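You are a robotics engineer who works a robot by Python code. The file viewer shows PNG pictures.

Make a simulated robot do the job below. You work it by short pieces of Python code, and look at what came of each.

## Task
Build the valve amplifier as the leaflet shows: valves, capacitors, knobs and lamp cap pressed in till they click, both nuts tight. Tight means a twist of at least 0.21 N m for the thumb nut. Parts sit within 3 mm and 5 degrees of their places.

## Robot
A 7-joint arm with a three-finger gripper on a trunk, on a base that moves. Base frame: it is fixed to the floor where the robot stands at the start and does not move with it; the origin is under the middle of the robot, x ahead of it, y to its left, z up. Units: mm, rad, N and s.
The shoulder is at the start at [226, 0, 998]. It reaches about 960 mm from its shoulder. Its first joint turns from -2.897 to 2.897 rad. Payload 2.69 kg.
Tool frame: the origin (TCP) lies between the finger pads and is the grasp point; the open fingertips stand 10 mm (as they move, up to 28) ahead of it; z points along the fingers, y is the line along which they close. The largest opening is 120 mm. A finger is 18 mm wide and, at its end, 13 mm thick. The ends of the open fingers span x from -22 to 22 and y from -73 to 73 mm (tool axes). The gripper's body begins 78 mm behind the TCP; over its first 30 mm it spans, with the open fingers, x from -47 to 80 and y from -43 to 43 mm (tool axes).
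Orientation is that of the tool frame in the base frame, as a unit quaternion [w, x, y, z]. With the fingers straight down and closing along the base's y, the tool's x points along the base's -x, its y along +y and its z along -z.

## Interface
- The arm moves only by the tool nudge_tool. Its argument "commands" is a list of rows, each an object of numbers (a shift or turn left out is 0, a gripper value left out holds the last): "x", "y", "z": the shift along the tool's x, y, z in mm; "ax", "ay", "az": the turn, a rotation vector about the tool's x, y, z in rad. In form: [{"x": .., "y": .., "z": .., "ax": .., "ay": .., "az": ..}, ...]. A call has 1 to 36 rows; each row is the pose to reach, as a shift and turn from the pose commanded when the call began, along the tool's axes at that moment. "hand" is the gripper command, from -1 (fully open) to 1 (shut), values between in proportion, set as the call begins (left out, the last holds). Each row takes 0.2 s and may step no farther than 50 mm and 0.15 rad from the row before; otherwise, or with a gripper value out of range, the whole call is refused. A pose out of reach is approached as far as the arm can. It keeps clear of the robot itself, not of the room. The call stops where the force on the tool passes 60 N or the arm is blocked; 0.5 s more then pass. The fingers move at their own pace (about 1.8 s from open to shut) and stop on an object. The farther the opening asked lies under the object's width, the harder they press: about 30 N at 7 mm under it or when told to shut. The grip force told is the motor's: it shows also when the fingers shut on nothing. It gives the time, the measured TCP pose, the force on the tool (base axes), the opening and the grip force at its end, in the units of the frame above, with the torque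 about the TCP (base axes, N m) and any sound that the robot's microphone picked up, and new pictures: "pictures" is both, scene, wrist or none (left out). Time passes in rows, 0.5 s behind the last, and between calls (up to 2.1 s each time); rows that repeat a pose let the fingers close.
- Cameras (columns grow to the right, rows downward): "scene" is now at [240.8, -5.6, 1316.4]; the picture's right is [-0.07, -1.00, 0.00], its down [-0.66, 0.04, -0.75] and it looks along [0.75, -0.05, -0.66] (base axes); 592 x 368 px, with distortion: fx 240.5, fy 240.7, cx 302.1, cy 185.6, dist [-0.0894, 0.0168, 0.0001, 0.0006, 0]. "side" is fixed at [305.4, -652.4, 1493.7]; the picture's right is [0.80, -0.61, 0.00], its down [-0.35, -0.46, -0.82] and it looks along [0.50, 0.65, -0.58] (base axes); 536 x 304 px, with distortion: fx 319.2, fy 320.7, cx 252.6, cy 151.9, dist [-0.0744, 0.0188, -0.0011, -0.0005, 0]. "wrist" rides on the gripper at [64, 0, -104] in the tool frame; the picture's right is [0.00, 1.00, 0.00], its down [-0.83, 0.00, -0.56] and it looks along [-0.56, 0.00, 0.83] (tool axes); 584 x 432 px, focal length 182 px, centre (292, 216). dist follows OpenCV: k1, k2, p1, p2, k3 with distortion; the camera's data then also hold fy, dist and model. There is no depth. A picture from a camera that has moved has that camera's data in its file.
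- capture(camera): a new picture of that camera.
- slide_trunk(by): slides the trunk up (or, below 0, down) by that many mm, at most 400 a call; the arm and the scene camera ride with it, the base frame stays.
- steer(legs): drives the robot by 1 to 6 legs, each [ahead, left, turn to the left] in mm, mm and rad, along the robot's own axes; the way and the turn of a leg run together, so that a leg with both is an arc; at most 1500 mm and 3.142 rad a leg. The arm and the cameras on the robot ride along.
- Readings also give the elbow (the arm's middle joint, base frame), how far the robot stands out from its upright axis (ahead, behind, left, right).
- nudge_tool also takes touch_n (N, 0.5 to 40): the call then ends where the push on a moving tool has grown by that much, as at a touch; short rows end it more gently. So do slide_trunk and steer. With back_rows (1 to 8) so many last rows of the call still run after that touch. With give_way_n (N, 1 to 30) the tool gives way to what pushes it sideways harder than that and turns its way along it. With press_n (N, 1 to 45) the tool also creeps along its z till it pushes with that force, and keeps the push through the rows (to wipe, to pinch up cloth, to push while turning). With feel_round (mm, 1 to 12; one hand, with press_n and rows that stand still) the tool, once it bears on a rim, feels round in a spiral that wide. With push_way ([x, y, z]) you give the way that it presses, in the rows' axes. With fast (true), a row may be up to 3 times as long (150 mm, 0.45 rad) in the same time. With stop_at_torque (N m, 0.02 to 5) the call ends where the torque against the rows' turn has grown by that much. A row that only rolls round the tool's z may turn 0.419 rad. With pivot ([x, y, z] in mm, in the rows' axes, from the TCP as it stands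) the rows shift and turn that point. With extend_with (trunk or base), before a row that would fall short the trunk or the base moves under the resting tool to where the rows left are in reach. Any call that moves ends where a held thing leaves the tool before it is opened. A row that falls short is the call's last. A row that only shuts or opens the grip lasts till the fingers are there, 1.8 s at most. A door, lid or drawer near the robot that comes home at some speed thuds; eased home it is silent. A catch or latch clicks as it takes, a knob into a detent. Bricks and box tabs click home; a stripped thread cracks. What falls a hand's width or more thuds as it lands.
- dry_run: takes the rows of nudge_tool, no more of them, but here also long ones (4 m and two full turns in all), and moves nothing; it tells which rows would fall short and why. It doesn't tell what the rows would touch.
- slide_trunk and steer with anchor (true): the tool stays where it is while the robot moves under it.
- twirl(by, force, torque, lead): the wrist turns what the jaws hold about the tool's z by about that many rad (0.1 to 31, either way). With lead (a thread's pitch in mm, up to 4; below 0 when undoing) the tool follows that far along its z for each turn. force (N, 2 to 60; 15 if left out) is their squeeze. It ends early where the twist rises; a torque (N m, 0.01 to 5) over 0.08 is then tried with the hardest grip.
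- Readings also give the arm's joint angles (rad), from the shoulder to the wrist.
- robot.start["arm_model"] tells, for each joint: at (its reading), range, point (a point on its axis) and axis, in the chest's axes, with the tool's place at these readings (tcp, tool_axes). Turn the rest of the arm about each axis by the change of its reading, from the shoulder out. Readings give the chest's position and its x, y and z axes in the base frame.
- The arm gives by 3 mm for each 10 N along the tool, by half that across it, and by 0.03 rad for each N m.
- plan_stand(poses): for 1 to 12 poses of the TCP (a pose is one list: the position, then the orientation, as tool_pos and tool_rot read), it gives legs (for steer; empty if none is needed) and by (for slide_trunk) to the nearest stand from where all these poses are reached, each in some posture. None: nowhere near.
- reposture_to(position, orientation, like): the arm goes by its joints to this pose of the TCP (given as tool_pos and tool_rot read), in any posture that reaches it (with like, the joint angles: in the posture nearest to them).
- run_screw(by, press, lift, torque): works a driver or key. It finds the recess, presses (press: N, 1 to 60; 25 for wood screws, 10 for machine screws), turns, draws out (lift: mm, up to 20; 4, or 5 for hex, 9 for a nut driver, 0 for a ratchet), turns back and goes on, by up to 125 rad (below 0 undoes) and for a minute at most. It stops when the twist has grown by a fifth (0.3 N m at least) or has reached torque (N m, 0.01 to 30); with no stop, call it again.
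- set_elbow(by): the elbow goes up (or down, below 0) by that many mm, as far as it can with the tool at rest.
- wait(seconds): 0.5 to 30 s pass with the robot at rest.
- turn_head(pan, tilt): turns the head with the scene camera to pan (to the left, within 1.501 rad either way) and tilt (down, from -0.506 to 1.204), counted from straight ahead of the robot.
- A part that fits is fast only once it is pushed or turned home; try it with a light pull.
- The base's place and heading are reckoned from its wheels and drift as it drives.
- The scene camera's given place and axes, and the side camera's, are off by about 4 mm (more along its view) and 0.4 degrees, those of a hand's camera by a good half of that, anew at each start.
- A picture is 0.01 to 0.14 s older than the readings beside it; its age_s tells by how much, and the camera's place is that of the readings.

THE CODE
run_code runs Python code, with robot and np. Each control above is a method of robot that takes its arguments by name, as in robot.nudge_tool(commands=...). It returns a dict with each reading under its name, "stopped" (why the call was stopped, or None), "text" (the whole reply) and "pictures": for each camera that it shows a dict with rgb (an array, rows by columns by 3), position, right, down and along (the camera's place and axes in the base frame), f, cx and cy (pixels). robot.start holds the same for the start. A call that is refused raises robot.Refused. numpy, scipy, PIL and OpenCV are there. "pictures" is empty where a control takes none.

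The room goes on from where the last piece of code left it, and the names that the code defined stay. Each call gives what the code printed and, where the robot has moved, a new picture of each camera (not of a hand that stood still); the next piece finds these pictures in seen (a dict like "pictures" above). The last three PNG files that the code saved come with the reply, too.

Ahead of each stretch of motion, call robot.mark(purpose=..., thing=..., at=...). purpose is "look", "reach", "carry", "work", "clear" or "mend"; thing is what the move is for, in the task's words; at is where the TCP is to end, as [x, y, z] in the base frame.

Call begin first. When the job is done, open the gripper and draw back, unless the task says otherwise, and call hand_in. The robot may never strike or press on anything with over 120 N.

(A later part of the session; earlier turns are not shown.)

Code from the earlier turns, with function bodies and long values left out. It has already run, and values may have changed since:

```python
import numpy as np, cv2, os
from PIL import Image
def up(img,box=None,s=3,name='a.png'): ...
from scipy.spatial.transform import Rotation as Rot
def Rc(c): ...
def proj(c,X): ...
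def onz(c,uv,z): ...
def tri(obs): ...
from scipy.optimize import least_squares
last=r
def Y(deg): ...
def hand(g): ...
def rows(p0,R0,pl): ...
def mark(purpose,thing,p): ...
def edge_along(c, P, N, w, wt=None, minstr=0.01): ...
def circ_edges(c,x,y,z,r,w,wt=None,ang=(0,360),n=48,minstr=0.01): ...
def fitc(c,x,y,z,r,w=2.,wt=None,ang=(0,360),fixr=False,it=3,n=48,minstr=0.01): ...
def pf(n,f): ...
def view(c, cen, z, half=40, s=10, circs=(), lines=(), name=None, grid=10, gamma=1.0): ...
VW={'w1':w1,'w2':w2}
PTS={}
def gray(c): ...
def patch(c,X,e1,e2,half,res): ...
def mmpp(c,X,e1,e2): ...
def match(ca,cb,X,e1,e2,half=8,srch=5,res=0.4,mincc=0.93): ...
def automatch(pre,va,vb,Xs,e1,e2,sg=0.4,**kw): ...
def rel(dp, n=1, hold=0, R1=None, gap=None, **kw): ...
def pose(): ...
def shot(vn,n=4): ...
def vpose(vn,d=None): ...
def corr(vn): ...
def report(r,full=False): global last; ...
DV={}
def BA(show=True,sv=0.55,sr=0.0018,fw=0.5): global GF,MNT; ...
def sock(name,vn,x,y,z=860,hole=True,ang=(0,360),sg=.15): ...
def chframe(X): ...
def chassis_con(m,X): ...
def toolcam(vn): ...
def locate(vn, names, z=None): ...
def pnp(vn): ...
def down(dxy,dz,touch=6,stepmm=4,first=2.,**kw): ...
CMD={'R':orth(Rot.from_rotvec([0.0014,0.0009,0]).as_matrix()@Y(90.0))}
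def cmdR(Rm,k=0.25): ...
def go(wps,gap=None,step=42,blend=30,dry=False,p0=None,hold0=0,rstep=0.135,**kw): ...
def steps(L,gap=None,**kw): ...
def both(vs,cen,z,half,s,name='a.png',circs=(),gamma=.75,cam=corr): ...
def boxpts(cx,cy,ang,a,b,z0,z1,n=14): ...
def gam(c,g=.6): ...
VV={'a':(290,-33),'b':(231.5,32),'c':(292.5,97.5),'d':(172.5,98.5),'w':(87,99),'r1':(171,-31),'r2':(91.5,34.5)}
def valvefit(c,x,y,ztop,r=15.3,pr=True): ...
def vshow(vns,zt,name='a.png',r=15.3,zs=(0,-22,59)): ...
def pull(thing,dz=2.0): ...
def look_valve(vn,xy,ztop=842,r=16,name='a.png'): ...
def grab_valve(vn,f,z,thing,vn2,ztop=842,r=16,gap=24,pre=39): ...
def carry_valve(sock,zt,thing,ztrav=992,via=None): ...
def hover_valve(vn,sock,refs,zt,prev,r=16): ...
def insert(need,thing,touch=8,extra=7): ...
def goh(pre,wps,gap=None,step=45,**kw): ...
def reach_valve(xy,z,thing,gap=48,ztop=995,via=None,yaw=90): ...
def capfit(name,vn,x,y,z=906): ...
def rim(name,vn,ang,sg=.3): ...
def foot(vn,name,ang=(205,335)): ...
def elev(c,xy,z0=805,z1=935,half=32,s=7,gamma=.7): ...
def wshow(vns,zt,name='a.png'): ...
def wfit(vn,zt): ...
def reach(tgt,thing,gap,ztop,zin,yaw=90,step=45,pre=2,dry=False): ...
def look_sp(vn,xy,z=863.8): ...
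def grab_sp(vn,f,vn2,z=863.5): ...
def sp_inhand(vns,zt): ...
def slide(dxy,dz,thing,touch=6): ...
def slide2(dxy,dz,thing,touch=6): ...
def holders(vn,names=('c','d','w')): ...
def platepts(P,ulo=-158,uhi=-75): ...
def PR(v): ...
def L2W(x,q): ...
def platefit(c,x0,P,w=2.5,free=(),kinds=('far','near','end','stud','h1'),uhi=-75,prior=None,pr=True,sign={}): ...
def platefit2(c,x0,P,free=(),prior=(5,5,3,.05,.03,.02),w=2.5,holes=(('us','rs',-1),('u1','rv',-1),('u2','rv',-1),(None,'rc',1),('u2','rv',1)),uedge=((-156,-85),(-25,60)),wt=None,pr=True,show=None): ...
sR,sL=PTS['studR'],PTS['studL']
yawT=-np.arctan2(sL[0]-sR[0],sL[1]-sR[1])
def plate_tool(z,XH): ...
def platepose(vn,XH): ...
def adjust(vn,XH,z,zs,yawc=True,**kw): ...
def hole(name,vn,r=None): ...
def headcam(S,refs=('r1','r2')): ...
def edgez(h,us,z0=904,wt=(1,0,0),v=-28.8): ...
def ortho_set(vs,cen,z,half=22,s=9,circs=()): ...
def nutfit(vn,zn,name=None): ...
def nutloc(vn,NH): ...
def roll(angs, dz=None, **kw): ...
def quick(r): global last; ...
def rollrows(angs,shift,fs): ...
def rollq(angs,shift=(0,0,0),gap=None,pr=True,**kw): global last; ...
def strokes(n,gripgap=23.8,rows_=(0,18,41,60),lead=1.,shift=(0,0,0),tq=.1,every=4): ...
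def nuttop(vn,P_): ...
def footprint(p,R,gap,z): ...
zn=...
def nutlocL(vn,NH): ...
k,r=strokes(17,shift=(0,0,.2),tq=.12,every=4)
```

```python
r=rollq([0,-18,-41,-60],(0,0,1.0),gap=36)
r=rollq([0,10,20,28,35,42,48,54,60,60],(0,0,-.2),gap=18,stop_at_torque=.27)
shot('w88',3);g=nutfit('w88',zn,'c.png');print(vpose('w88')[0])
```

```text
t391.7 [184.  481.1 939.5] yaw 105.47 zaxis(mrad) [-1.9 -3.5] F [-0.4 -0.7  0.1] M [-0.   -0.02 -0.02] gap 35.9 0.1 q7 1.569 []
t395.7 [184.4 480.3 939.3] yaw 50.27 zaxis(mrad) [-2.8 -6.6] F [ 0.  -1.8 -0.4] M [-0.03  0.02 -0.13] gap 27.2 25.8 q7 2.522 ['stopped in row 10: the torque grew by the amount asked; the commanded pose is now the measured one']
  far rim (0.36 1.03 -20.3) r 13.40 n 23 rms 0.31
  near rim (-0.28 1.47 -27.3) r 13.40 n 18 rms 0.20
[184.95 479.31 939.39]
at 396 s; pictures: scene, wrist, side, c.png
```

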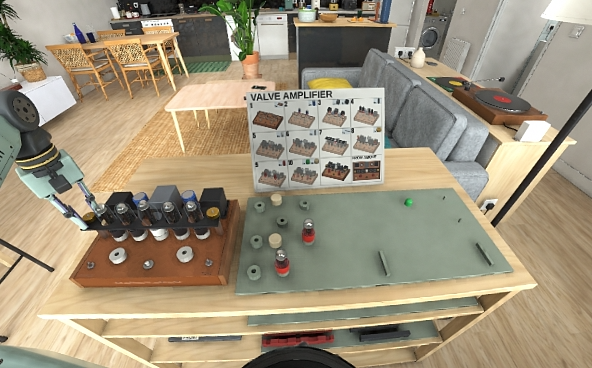

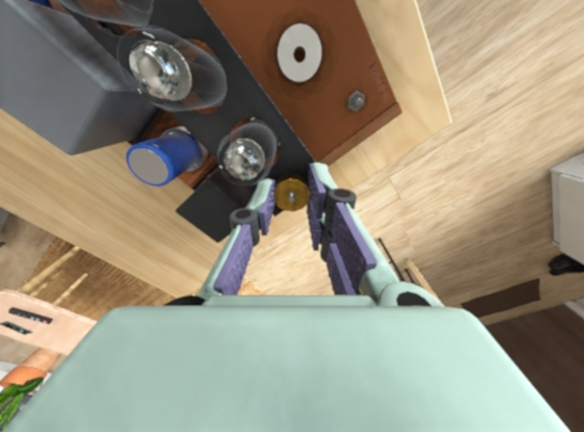

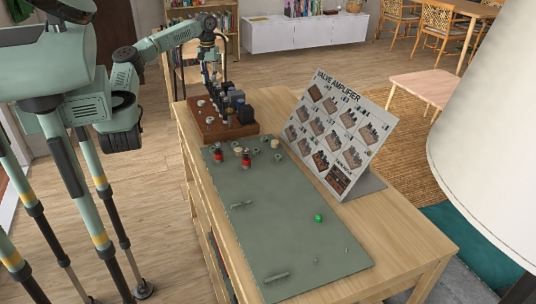

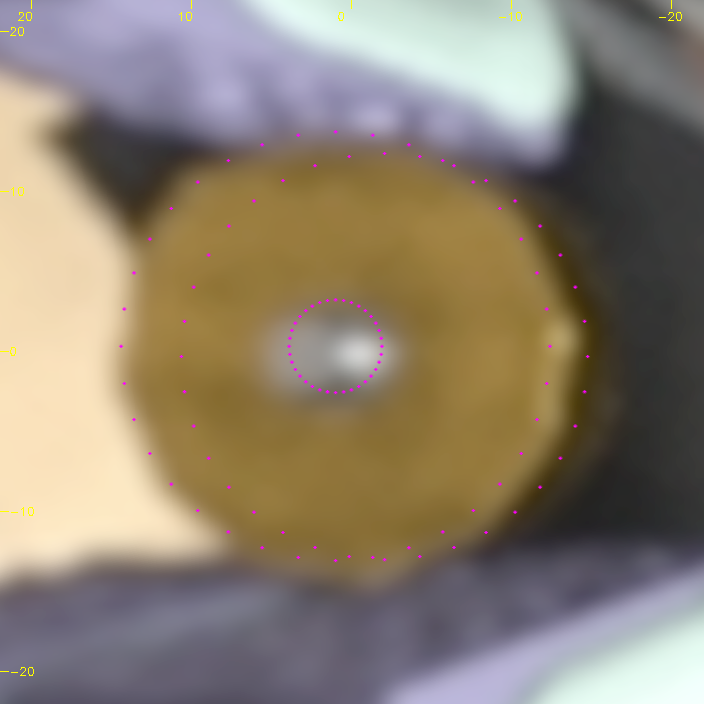

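```python
r=rollq([2.5,5,7,7],(0,0,0))
shot('w89',3);g=nutfit('w89',zn,'c.png');print(vpose('w89')[0])
```

```text
t396.6 [184.2 480.6 939.3] yaw 44.46 zaxis(mrad) [ -6.3 -13. ] F [ 0.4 -1.6  0.2] M [-0.05  0.01  0.27] gap 27.2 26.9 q7 2.628 []
  far rim (0.93 1.26 -20.3) r 13.40 n 22 rms 0.21
  near rim (0.06 1.56 -27.3) r 13.40 n 21 rms 0.23
[184.35 480.07 939.67]
at 397 s; pictures: scene, wrist, side, c.png
```

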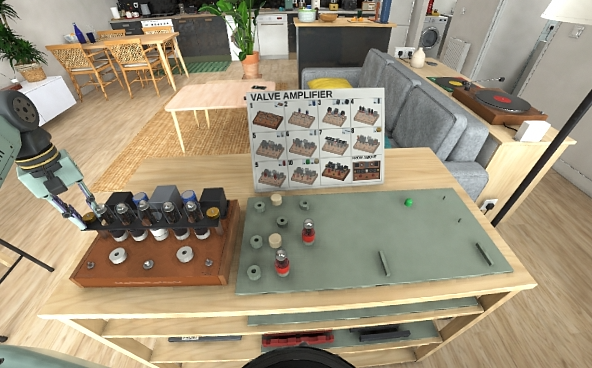

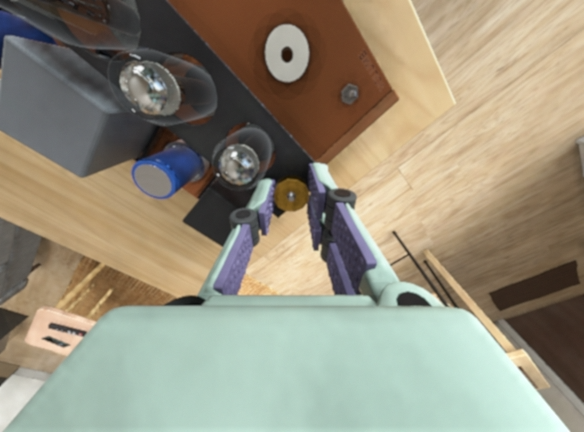

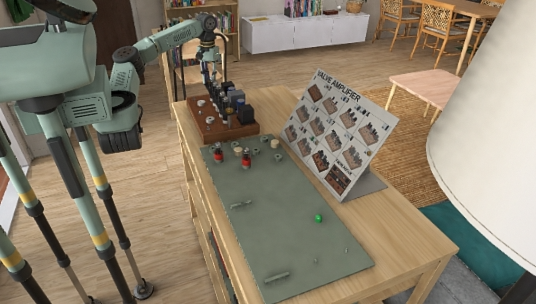

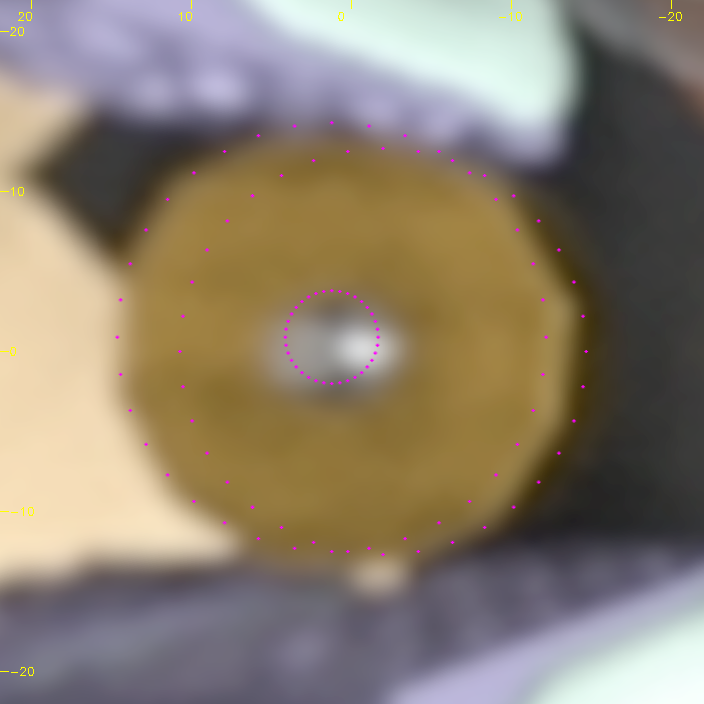

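```python
r=rollq([1.5,3,3],(0,0,0))
shot('w90',3);g=nutfit('w90',zn,'c.png');print(vpose('w90')[0]);print(VV)
```

```text
t397.4 [184.3 480.5 939.3] yaw 40.93 zaxis(mrad) [-10.2 -14.7] F [ 0.1 -0.6  0.3] M [ 0.05 -0.02  0.14] gap 27.2 26.0 q7 2.688 []
  far rim (0.95 1.32 -20.3) r 13.40 n 20 rms 0.22
  near rim (0.22 1.42 -27.3) r 13.40 n 24 rms 0.17
[184.6  480.17 939.45]
{'a': (290, -33), 'b': (231.5, 32), 'c': (292.7, 98.3), 'd': (172.3, 99), 'w': (86.7, 98.6), 'r1': (171, -31), 'r2': (91.5, 34.5)}
at 397 s; pictures: scene, wrist, side, c.png
```

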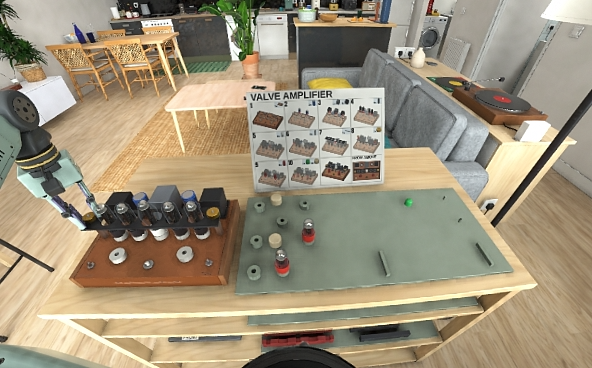

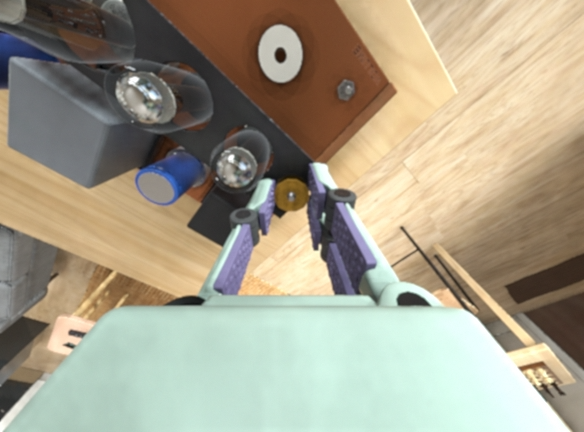

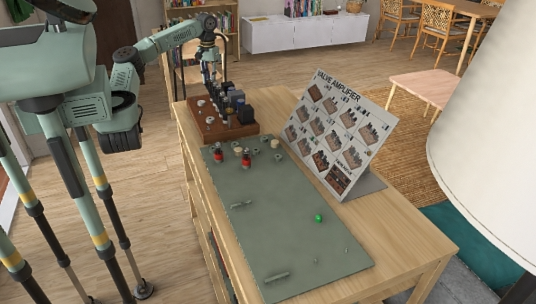

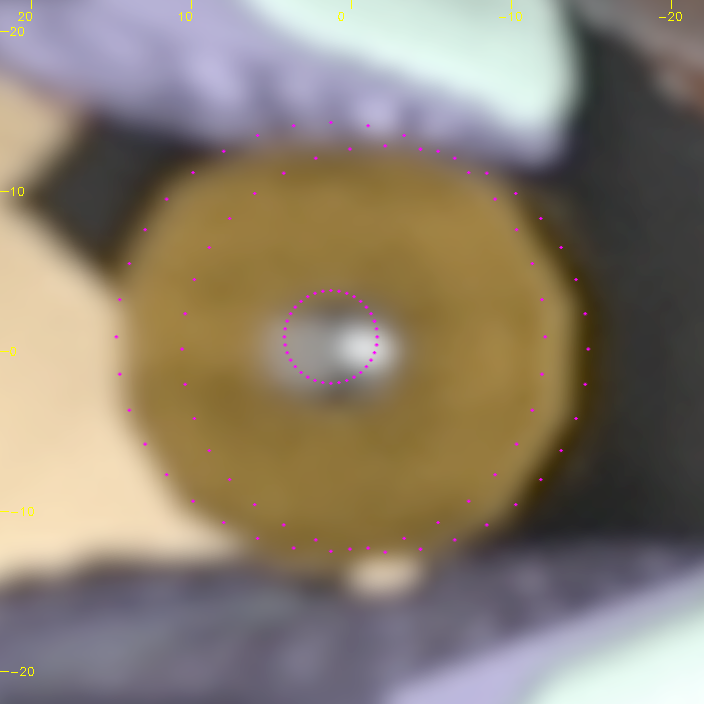

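```python
def facet(vn,zt,cx=0.,cy=1.0,sets=(((25,155),(1,1,2)),),ret=False):
    c=toolcam(vn);Q=[]
    for ang,wt in sets:
        e=circ_edges(c,cx,cy,zt,13.4,2.0,wt,ang,60,.005);Q.append(onz(c,e,zt)[:,:2])
    Q=np.vstack(Q);best=[]
    for ph0 in np.radians(np.arange(-15,15,5.)):
        def f(v):
            d=Q-v[:2];a=np.arctan2(d[:,1],d[:,0])-v[3];a=(a+np.pi/12)%(np.pi/6)-np.pi/12
            return np.r_[np.hypot(*d.T)*np.cos(a)-v[2],(v[2]-13.2)*.3]
        s=least_squares(f,[cx,cy,13.2,ph0],loss='cauchy',f_scale=.15);best.append((s.cost,s.x))
    best.sort(key=lambda t:t[0]);v=best[0][1];ph=(np.degrees(v[3])+15)%30-15
    R=vpose(vn)[1];yaw=np.degrees(np.arctan2(-R[0,1],R[1,1]))
    print(vn,'rel ccw %.1f'%ph,'hand %.1f'%yaw,'nut mod30 %.1f'%((yaw+ph)%30),v[:3].round(2),'cost',round(best[0][0],3),len(Q));return ph
for v in('w85','w86','w87','w88','w89','w90'): facet(v,zn,sets=(((50,140),(0,0,1)),))
ims=[]
for v in('w87','w88','w89','w90'):
    p,R=vpose(v);ims.append(view(corr(v),(p+R@Y(90).T@[0,.8,0])[:2],p[2]+zn,18,12,gamma=.9,grid=0))
Image.fromarray(np.hstack(ims)).save('a.png')
ims=[]
for v in('w76','w77','w78','w79'):
    p,R=vpose(v);ims.append(view(corr(v),(p+R@Y(90).T@[0,1.5,0])[:2],p[2]+zn,18,12,gamma=.8,grid=0))
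Image.fromarray(np.hstack(ims)).save('b.png')
```

```text
w85 rel ccw 1.4 hand 45.1 nut mod30 16.5 [ 0.1  -0.35 13.49] cost 0.443 57
w86 rel ccw 0.4 hand 44.6 nut mod30 14.9 [ 0.59 -1.81 14.96] cost 0.531 57
w87 rel ccw -0.7 hand 44.9 nut mod30 14.3 [-0.95  2.48 11.43] cost 0.697 60
w88 rel ccw -7.9 hand 50.3 nut mod30 12.4 [-0.01  0.47 13.84] cost 0.632 60
w89 rel ccw -2.7 hand 44.4 nut mod30 11.7 [ 0.13  1.19 13.25] cost 0.753 59
w90 rel ccw 1.5 hand 41.0 nut mod30 12.5 [-1.09  3.75 10.55] cost 0.847 60
at 397 s; pictures: a.png, b.png
```

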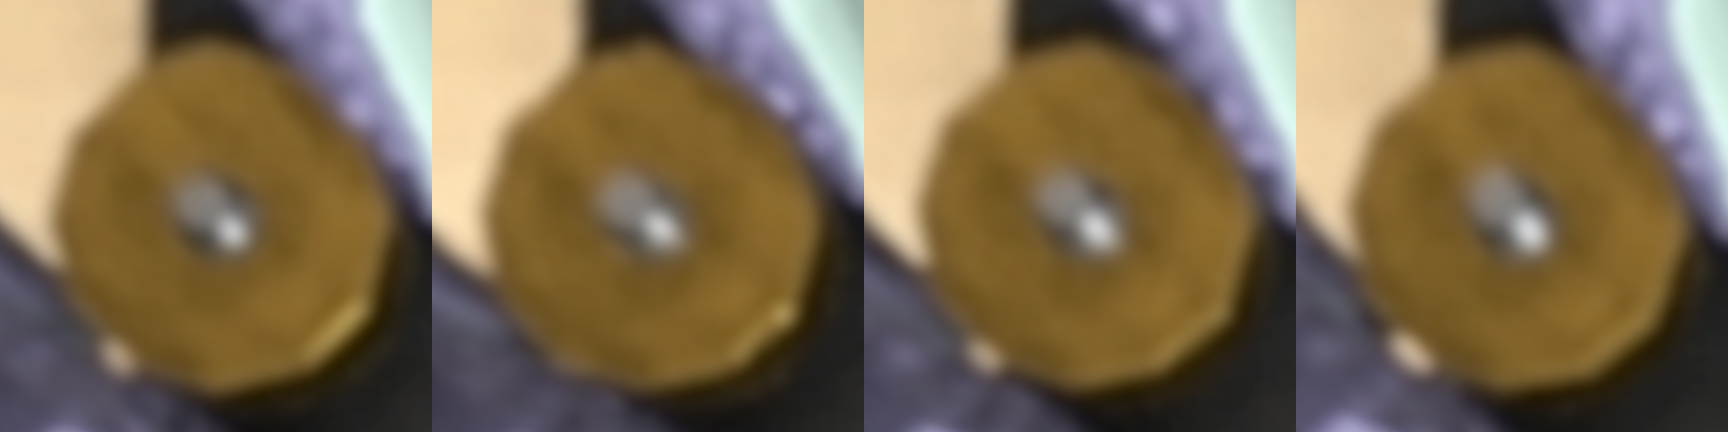

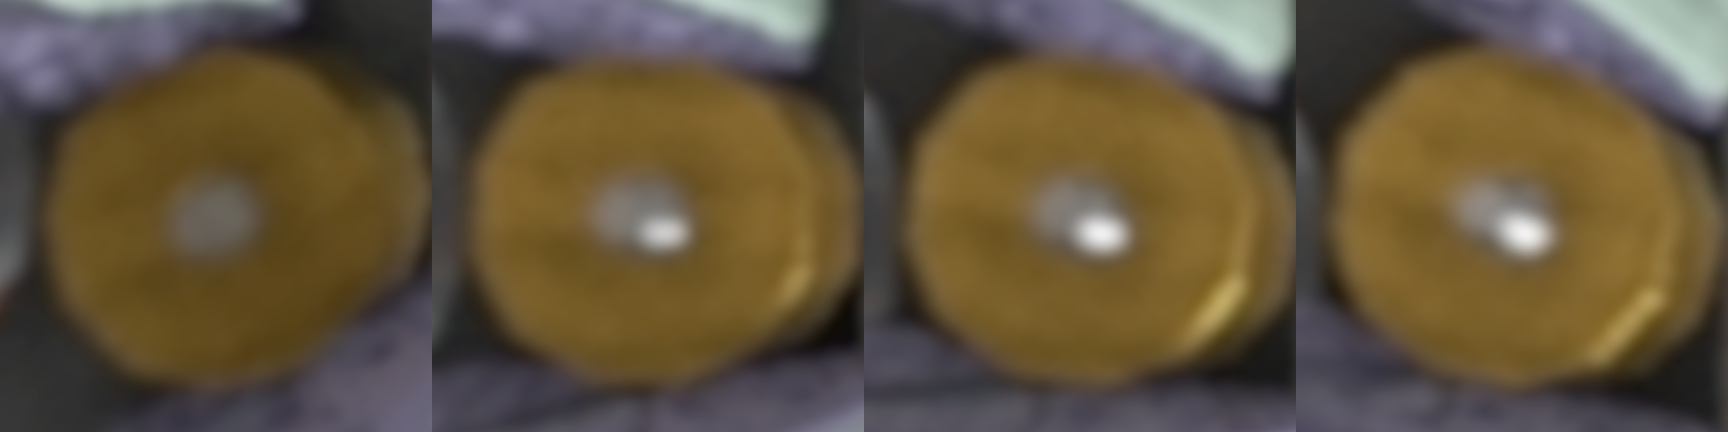

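```python
mark('work','thumb nut',sL+[0,0,14])
Rm=pose()[1];CMD['R']=Rm;p0=pose()[0];R0=Rm
tg=np.array([184.9,479.7,939.6]);Rt=Y(72.4)
dr=Rot.from_matrix(Rt@R0.T).as_rotvec()
pl=[(p0,R0)]+[(p0+(tg-p0)*f,Rot.from_rotvec(dr*f).as_matrix()@R0) for f in(.25,.5,.75,1)]
r=robot.nudge_tool(commands=rows(p0,R0,pl),hand=hand(36));report(r);CMD['R']=Rt
r=rollq([0,2,4,6,6],(0,0,0),gap=0)
shot('w91',3);g=nutfit('w91',zn,'c.png');facet('w91',zn,sets=(((50,140),(0,0,1)),));
```

```text
t 399.0 stop None | tcp [184.69 480.12 939.32] yaw 71.96 zaxis(mrad) [-0.4  4.7] dif [-1.  -0.5  0.4] | F [ 0.4  0.  -0.3] M [ 0.03  0.03 -0.01] gap 36.1 grip 0.0 q [-1.501, 1.819, 1.44, 1.215, 1.384, 1.775, 2.138]
t400.6 [184.2 480.2 939.3] yaw 66.60 zaxis(mrad) [1.5 1.3] F [-3.2 -0.9 -0.5] M [0.01 0.08 0.32] gap 26.9 29.9 q7 2.232 []
  far rim (-0.10 0.78 -20.3) r 13.40 n 24 rms 0.17
  near rim (-0.45 1.85 -27.3) r 13.40 n 21 rms 0.19
w91 rel ccw 1.6 hand 66.6 nut mod30 8.2 [-0.21  1.23 13.09] cost 0.095 60
at 401 s; pictures: scene, wrist, side, c.png
```

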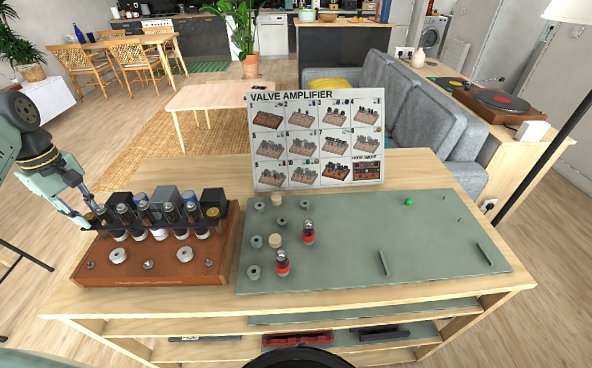

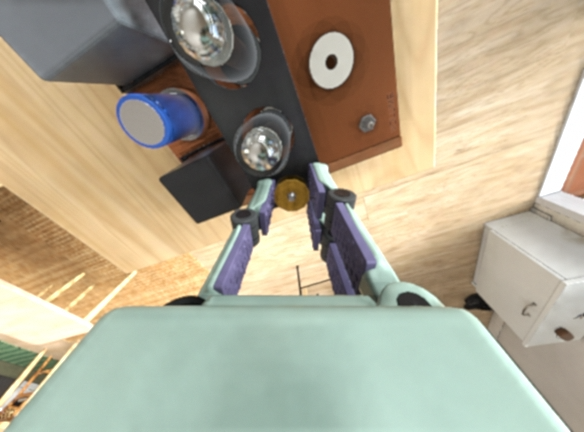

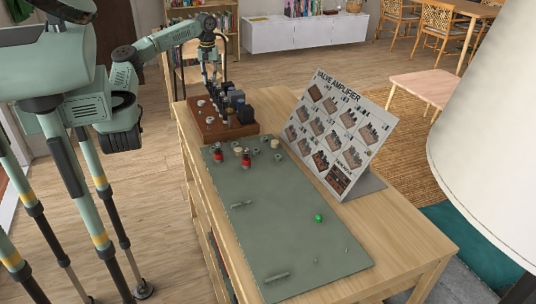

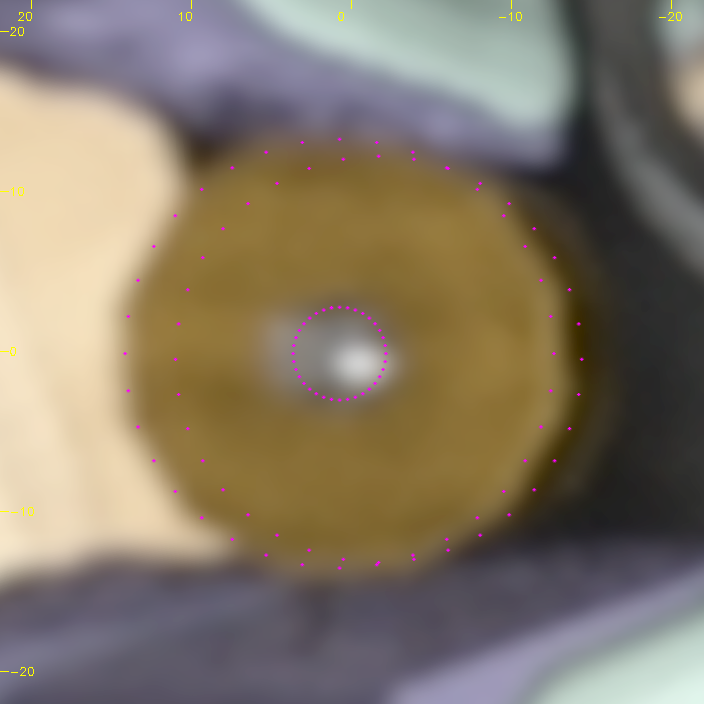

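```python
p0=pose()[0];R0=CMD['R']
def dryp(pl):
    out=[];p,R=p0,R0
    for q,Q in pl:
        dr=Rot.from_matrix(Q@R.T).as_rotvec();n=max(1,int(np.ceil(np.linalg.norm(dr)/1.2)))
        for k in range(1,n+1): out.append((p+(np.array(q)-p)*k/n,Rot.from_rotvec(dr*k/n).as_matrix()@R))
        p,R=np.array(q,float),Q
    print(len(out),robot.dry_run(commands=rows(p0,R0,out))['text'])
for hold,sock in(('r1','r1'),('r1','r2'),('r2','r2')):
  for y in(10,25,155,170):
    P_=PTS[sock];x=VV[hold];print(hold,sock,y,end=' ')
    dryp([(p0+[0,0,70],R0),([180,250,1010],Y(90)),([x[0],x[1],990],Y(y)),([x[0],x[1],855],Y(y)),([x[0],x[1],960],Y(y)),([105,P_[1]-30,960],Y(y)),([P_[0],P_[1],950],Y(y)),([P_[0],P_[1],890],Y(y))])
```

```text
r1 r1 10 9 every row is in reach
r1 r1 25 8 every row is in reach
r1 r1 155 8 every row is in reach
r1 r1 170 9 every row is in reach
r1 r2 10 9 every row is in reach
r1 r2 25 8 every row is in reach
r1 r2 155 8 every row is in reach
r1 r2 170 9 every row is in reach
r2 r2 10 9 every row is in reach
r2 r2 25 8 every row is in reach
r2 r2 155 8 every row is in reach
r2 r2 170 9 every row is in reach
at 401 s; pictures: scene, wrist, side
```

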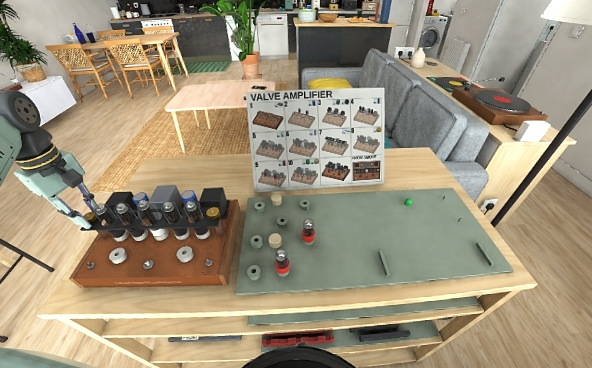

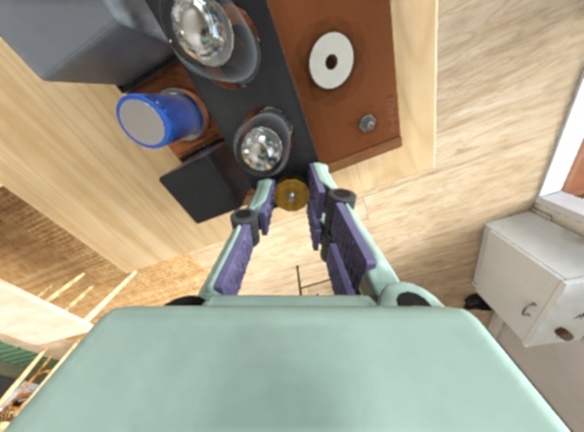

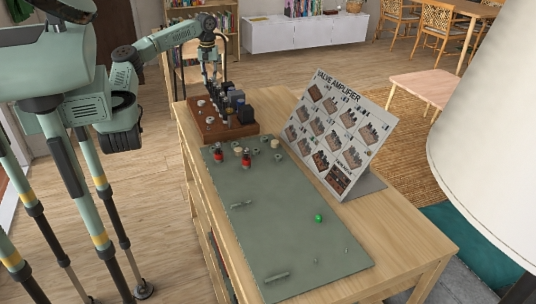

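```python
def seenby(X,vmax=290):
    out=[]
    for v in VW:
        try:c=corr(v)
        except Exception: continue
        Yc=(np.array(X)-c['position'])@Rc(c).T;uv=proj(c,X)[0]
        if Yc[2]>0 and 10<uv[0]<574 and 10<uv[1]<vmax and not(205<uv[0]<385 and uv[1]>160 and not 275<uv[0]<305): out.append((v,int(np.linalg.norm(Yc)),v in DV))
    return sorted(out,key=lambda t:t[1])
for n,X in(('shR',[100,196,858]),('shL',[103,467,858]),('lamp',[99,332,858])): print(n,seenby(X)[:22])
def sheet(vs,cen,z,half=14,s=12,cols=5,name='a.png',circs=()):
    ims=[]
    for v in vs:
        im=view(corr(v),cen,z,half,s,circs,gamma=.8,grid=5);cv2.putText(im,v,(im.shape[1]-50,im.shape[0]-8),0,.6,(0,255,255),2);ims.append(im)
    while len(ims)%cols: ims.append(ims[0]*0)
    Image.fromarray(np.vstack([np.hstack(ims[i:i+cols]) for i in range(0,len(ims),cols)])).save(name)
sheet([t[0] for t in seenby([100,196,858])[:15]],(100,195),860,name='a.png')
sheet([t[0] for t in seenby([103,467,858])[:15]],(103,469),860,name='b.png')
sheet([t[0] for t in seenby([99,332,858])[:15]],(99,332),858,name='c.png')
```

```text
shR [('w40', 163, True), ('w44', 165, True), ('w39', 179, True), ('w43', 180, True), ('w68', 192, True), ('w67', 196, True), ('w66', 199, True), ('w79', 210, True), ('w69', 212, True), ('w75', 214, True), ('w74', 215, True), ('w13', 216, True), ('w65', 216, True), ('w14', 217, True), ('w45', 217, False), ('w46', 218, False), ('w47', 218, False), ('w26', 221, True), ('w25', 229, True), ('w12', 230, True), ('w64', 255, True), ('w5', 300, True)]
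shL [('w54', 178, False), ('w87', 192, False), ('w89', 193, False), ('w90', 193, False), ('w88', 195, False), ('w86', 197, False), ('w85', 199, False), ('w91', 201, False), ('w84', 215, True), ('w22', 225, True), ('w83', 231, True), ('w53', 233, True), ('w21', 236, True), ('w52', 251, True), ('w9', 254, True), ('w8', 262, True), ('w7', 267, True), ('w6', 279, True), ('w18', 298, True), ('w17', 305, True)]
lamp [('w36', 162, True), ('w35', 180, True), ('w31', 185, True), ('w9', 217, True), ('w8', 226, True), ('w7', 231, True), ('w18', 232, True), ('w17', 240, True), ('w6', 242, True), ('w13', 253, True), ('w14', 253, True), ('w12', 264, True), ('w26', 287, True), ('w25', 293, True), ('w76', 300, True), ('w5', 339, True), ('w1', 733, True)]
at 401 s; pictures: a.png, b.png, c.png
```

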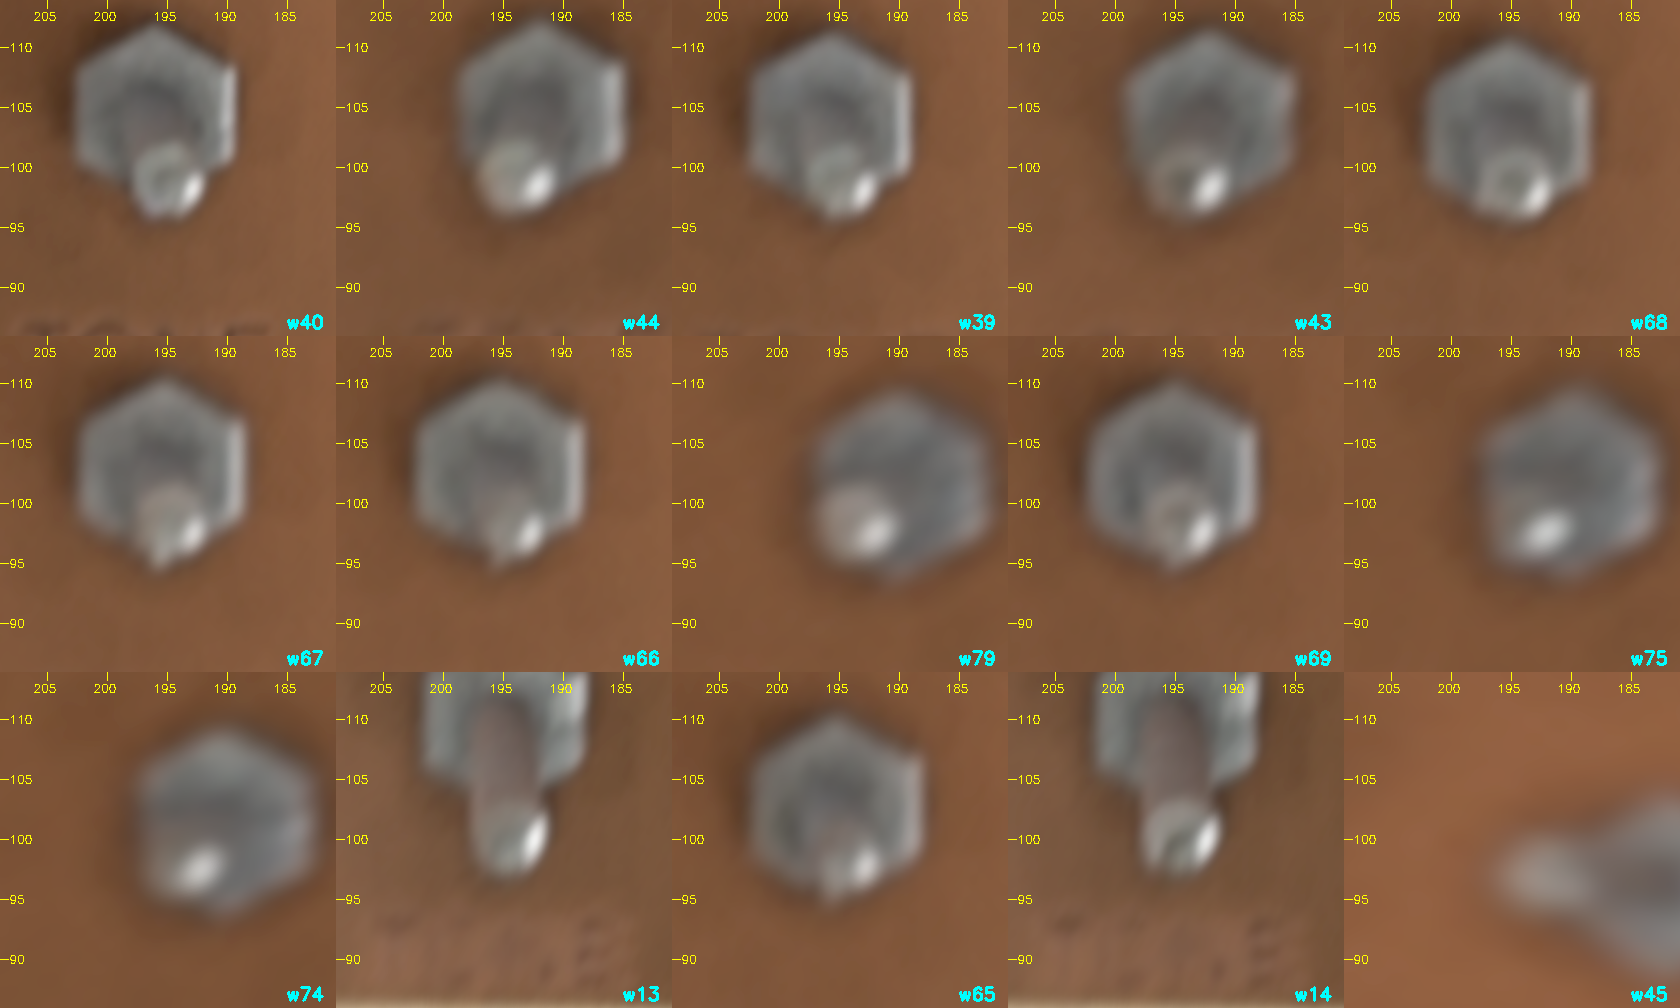

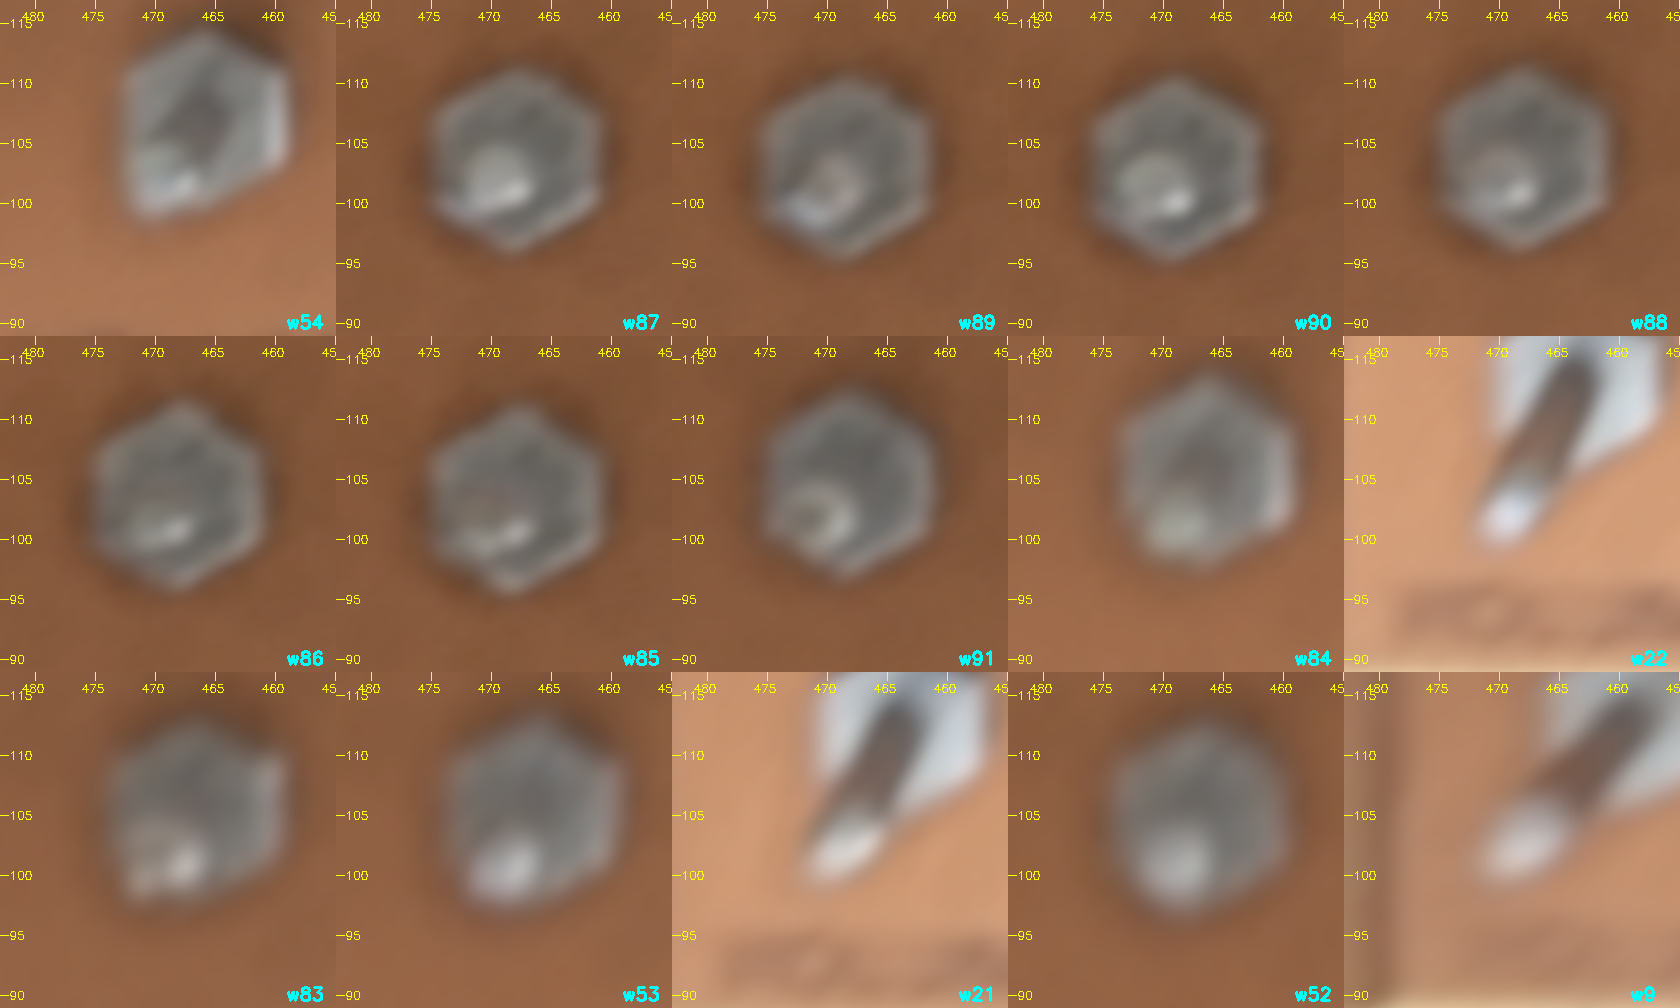

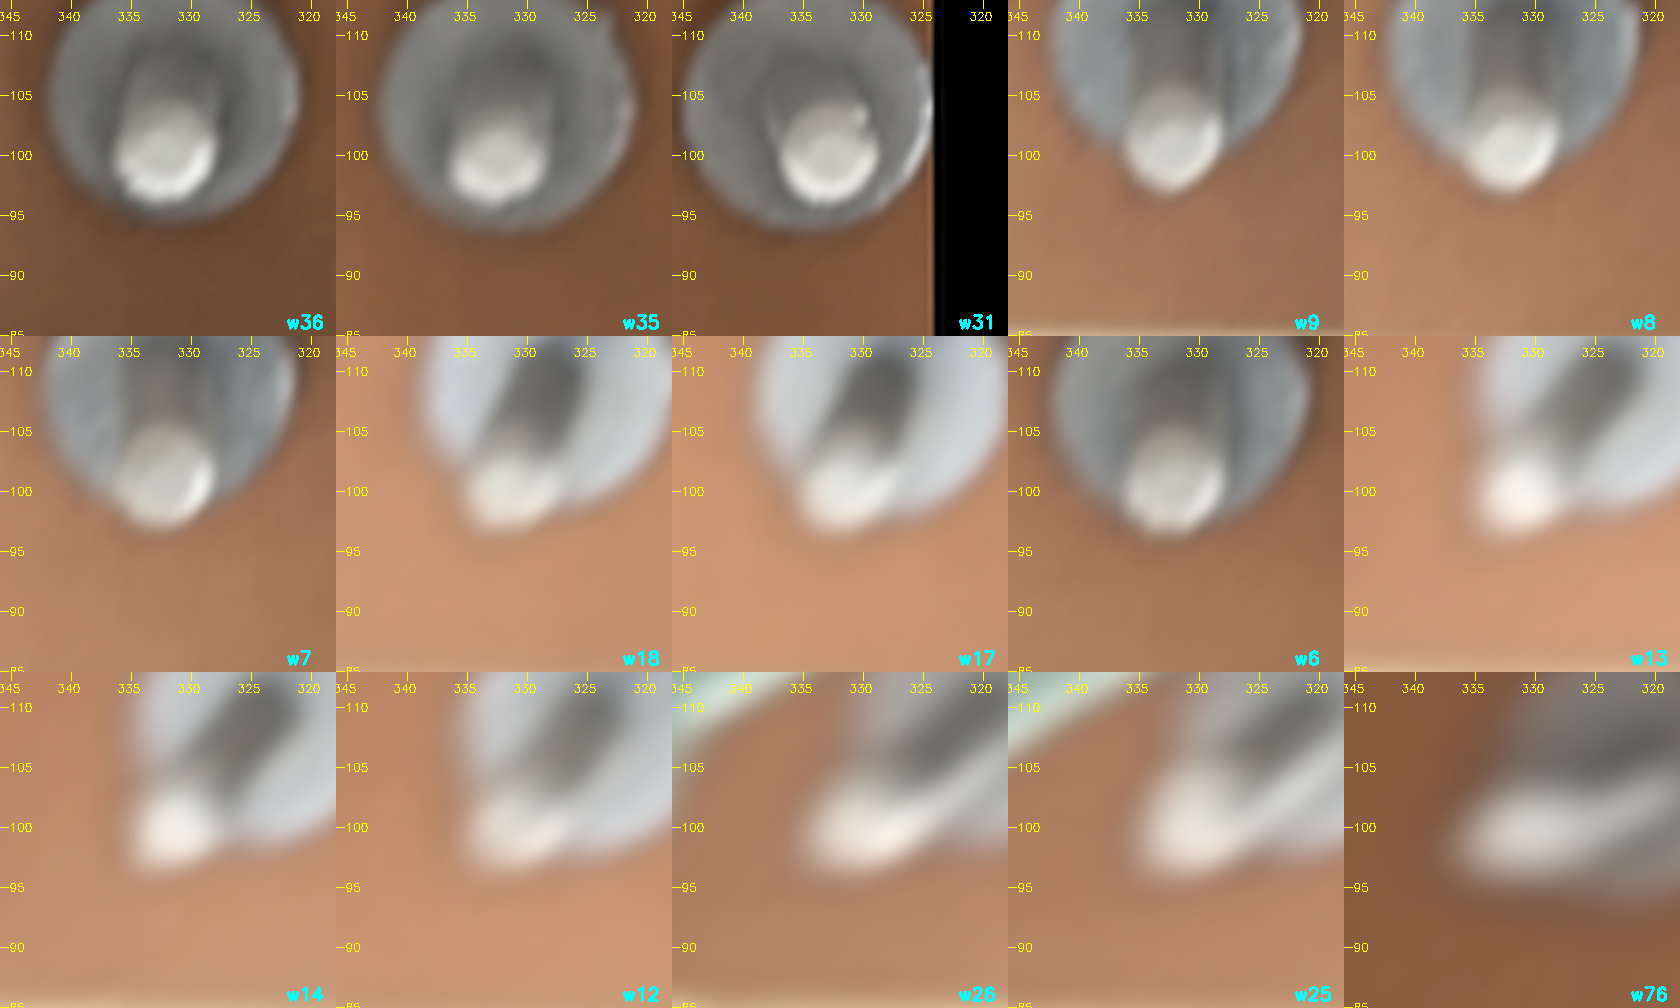

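```python
WO=(1,0,-1.6)
def hexfit(c,x,y,z,a0=6.6):
    for it in range(3):
        Pp=[];Nn=[]
        for k in range(6):
            t=np.radians(30+60*k)+yawT;n=np.array([np.cos(t),np.sin(t),0]);u=np.array([-n[1],n[0],0])
            for w_ in(-2.4,-1.2,0,1.2,2.4): Pp.append(np.array([x,y,z])+a0*n+w_*u);Nn.append(n)
        E=[];NN=[]
        for p_,n in zip(Pp,Nn):
            e=edge_along(c,[p_],[n],2.8 if it==0 else 1.8,WO,minstr=.004)
            if len(e):E.append(e[0]);NN.append(n[:2])
        Q=onz(c,np.array(E),z)[:,:2];NN=np.array(NN)
        s=least_squares(lambda v:((Q-v[:2])*NN).sum(1)-v[2],[x,y,a0],loss='cauchy',f_scale=.15);x,y,a0=s.x
    return dict(x=x,y=y,z=z,r=a0,n=len(Q),rms=float(np.median(np.abs(s.fun))*1.48))
for nm,X,vs in(('hexR',[98.2,194.3,847.3],['w40','w44','w39','w43','w68','w67','w66','w79','w69','w75','w74','w13','w14','w65','w26','w25','w12','w64','w77','w78']),('hexL',[101.3,469.6,847.3],['w84','w22','w83','w53','w21','w52','w9','w8','w7','w6','w18','w17'])):
    ob=[]
    for v in vs:
        c=corr(v)
        try:f=hexfit(c,*X)
        except Exception as e: print(v,e);continue
        pf(nm+v,f)
        if f['rms']<.3 and f['n']>=24: ob.append((c,proj(c,[f['x'],f['y'],f['z']])[0]))
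    Xt,res=tri(ob);print(nm,Xt,np.abs(res).max());PTS[nm]=Xt
ob=[]
for v in['w36','w35','w9','w8','w7','w18','w17','w6','w13','w14','w12','w26','w25','w72','w73','w76']:
    c=corr(v);f=fitc(c,99.6,332.3,847.3,10.4,2.5,WO,n=40);pf('lamp'+v,f)
    if f['rms']<.3: ob.append((c,proj(c,[f['x'],f['y'],f['z']])[0]))
Xt,res=tri(ob);print(Xt,np.abs(res).max());PTS['lamp']=Xt
print((PTS['hexR']+PTS['hexL'])/2, np.degrees(np.arctan2(*(PTS['hexL']-PTS['hexR'])[:2])))
```

```text
hexRw40 (97.24 194.42 847.3) r 7.23 n 30 rms 0.10
hexRw44 (97.51 194.64 847.3) r 7.43 n 30 rms 0.13
hexRw39 (97.36 194.53 847.3) r 7.26 n 30 rms 0.05
hexRw43 (97.52 194.62 847.3) r 7.37 n 30 rms 0.13
hexRw68 (97.42 194.43 847.3) r 7.33 n 30 rms 0.06
hexRw67 (97.27 194.43 847.3) r 7.36 n 30 rms 0.06
hexRw66 (97.30 194.31 847.3) r 7.42 n 30 rms 0.13
hexRw79 (97.64 194.61 847.3) r 7.51 n 30 rms 0.16
hexRw69 (97.41 194.47 847.3) r 7.44 n 30 rms 0.07
hexRw75 (97.72 194.56 847.3) r 7.52 n 30 rms 0.17
hexRw74 (97.54 194.91 847.3) r 7.51 n 30 rms 0.19
hexRw13 (97.31 194.38 847.3) r 7.30 n 29 rms 0.09
hexRw14 (97.20 194.34 847.3) r 7.27 n 27 rms 0.08
hexRw65 (97.47 194.54 847.3) r 7.42 n 30 rms 0.10
hexRw26 (97.40 194.31 847.3) r 7.26 n 28 rms 0.12
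hexRw25 (97.39 194.37 847.3) r 7.21 n 27 rms 0.09
hexRw12 (97.14 194.48 847.3) r 7.29 n 28 rms 0.13
hexRw64 (97.35 194.37 847.3) r 7.53 n 30 rms 0.09
hexRw77 (97.54 194.74 847.3) r 7.37 n 30 rms 0.17
hexRw78 (97.35 195.03 847.3) r 7.58 n 30 rms 0.27
hexR [ 97.66 194.48 847.78] 0.36
hexLw84 (100.37 469.84 847.3) r 7.60 n 30 rms 0.14
hexLw22 (100.55 469.84 847.3) r 7.19 n 28 rms 0.12
hexLw83 (100.10 469.82 847.3) r 7.64 n 30 rms 0.15
hexLw53 (100.45 469.96 847.3) r 7.50 n 30 rms 0.15
hexLw21 (100.33 469.95 847.3) r 7.30 n 28 rms 0.20
hexLw52 (100.47 469.89 847.3) r 7.61 n 30 rms 0.21
hexLw9 (100.48 470.28 847.3) r 7.42 n 30 rms 0.28
hexLw8 (100.66 470.13 847.3) r 7.44 n 29 rms 0.18
hexLw7 (100.40 470.02 847.3) r 7.37 n 27 rms 0.18
hexLw6 (100.66 469.79 847.3) r 7.19 n 27 rms 0.14
hexLw18 (100.69 469.13 847.3) r 6.89 n 21 rms 0.14
hexLw17 (98.85 468.12 847.3) r 7.79 n 30 rms 0.26
hexL [ 99.95 470.07 846.79] 1.39
lampw36 (99.06 332.42 847.3) r 11.19 n 35 rms 0.08
lampw35 (98.89 332.43 847.3) r 11.28 n 39 rms 0.11
lampw9 (98.91 332.18 847.3) r 11.11 n 36 rms 0.14
lampw8 (99.04 332.21 847.3) r 11.13 n 35 rms 0.12
lampw7 (99.03 332.29 847.3) r 11.13 n 36 rms 0.15
lampw18 (98.83 332.45 847.3) r 11.26 n 35 rms 0.18
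lampw17 (98.99 332.42 847.3) r 11.24 n 35 rms 0.15
lampw6 (99.05 332.13 847.3) r 11.17 n 37 rms 0.15
lampw13 (98.68 332.63 847.3) r 11.36 n 34 rms 0.25
lampw14 (98.69 332.57 847.3) r 11.37 n 33 rms 0.23
lampw12 (98.77 332.51 847.3) r 11.31 n 34 rms 0.22
lampw26 (98.33 331.94 847.3) r 11.21 n 34 rms 0.50
lampw25 (98.66 332.49 847.3) r 11.39 n 28 rms 0.46
lampw72 (99.05 332.57 847.3) r 11.58 n 33 rms 0.20
lampw73 (98.82 332.65 847.3) r 11.53 n 30 rms 0.21
lampw76 (99.04 333.01 847.3) r 11.54 n 31 rms 0.19
[ 99.25 332.26 847.71] 0.21
[ 98.8  332.27 847.28] 0.47504427598588583
at 401 s; pictures: none, as the robot has not moved
```

```python
PTS['hexR']=np.array([97.5,194.5,847.5]);PTS['hexL']=np.array([100.6,469.9,847.5]);PTS['lamp']=np.array([99.05,332.25,847.5])
RV=Y(165);p0=pose()[0];x,y=VV['r1'];tg=np.array([x,y,856.])
wp=[([p0[0],p0[1]+1,975],Y(68),22),([182,455,1008],Y(75),36),([176,250,1012],Y(112)),([172,10,985],Y(160)),([x,y,950],RV),(tg,RV,26)]
go(wp,dry=True,step=45)
mark('reach','red valve',tg);r=goh([(0,0,0)]*2,wp,gap=48)
WRd=np.array([1,-1,0.])
def redfit(vn,zt,x=0.,y=0.,r=16.,name=None):
    c=toolcam(vn)
    f=fitc(c,x,y,zt-22,r,3.,-WRd,ang=(225,315),fixr=True,n=24);f2=fitc(c,x,y,zt,r-.3,2.5,WRd,ang=(205,335),fixr=True,n=32);pf('  foot',f);pf('  top',f2)
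    if name: Image.fromarray(np.hstack([view(c,(0,-4),z,26,11,[(g_['x'],g_['y'],z,g_['r'])],gamma=.7) for z,g_ in((zt,f2),(zt-22,f))])).save(name)
    return f,f2
shot('w92',3);zt=842-vpose('w92')[0][2];g=redfit('w92',zt,name='a.png')
```

```text
20 every row is in reach
t 405.4 stop None | tcp [166.73 -31.26 853.38] yaw 164.53 zaxis(mrad) [0.9 2.7] dif [-1.2  0.7  0.4] | F [0.4 0.5 0.3] M [-0.    0.01  0.01] gap 48.1 grip 0.0 q [-1.028, 1.852, 1.456, 2.218, 1.281, 1.494, -0.925]
    rows 22 miss [-4.27 -0.26 -2.62]
  foot (1.01 -3.21 -33.4) r 16.00 n 24 rms 0.11
  top (1.58 -1.75 -11.4) r 15.70 n 23 rms 0.18
at 405 s; pictures: scene, wrist, side, a.png
```

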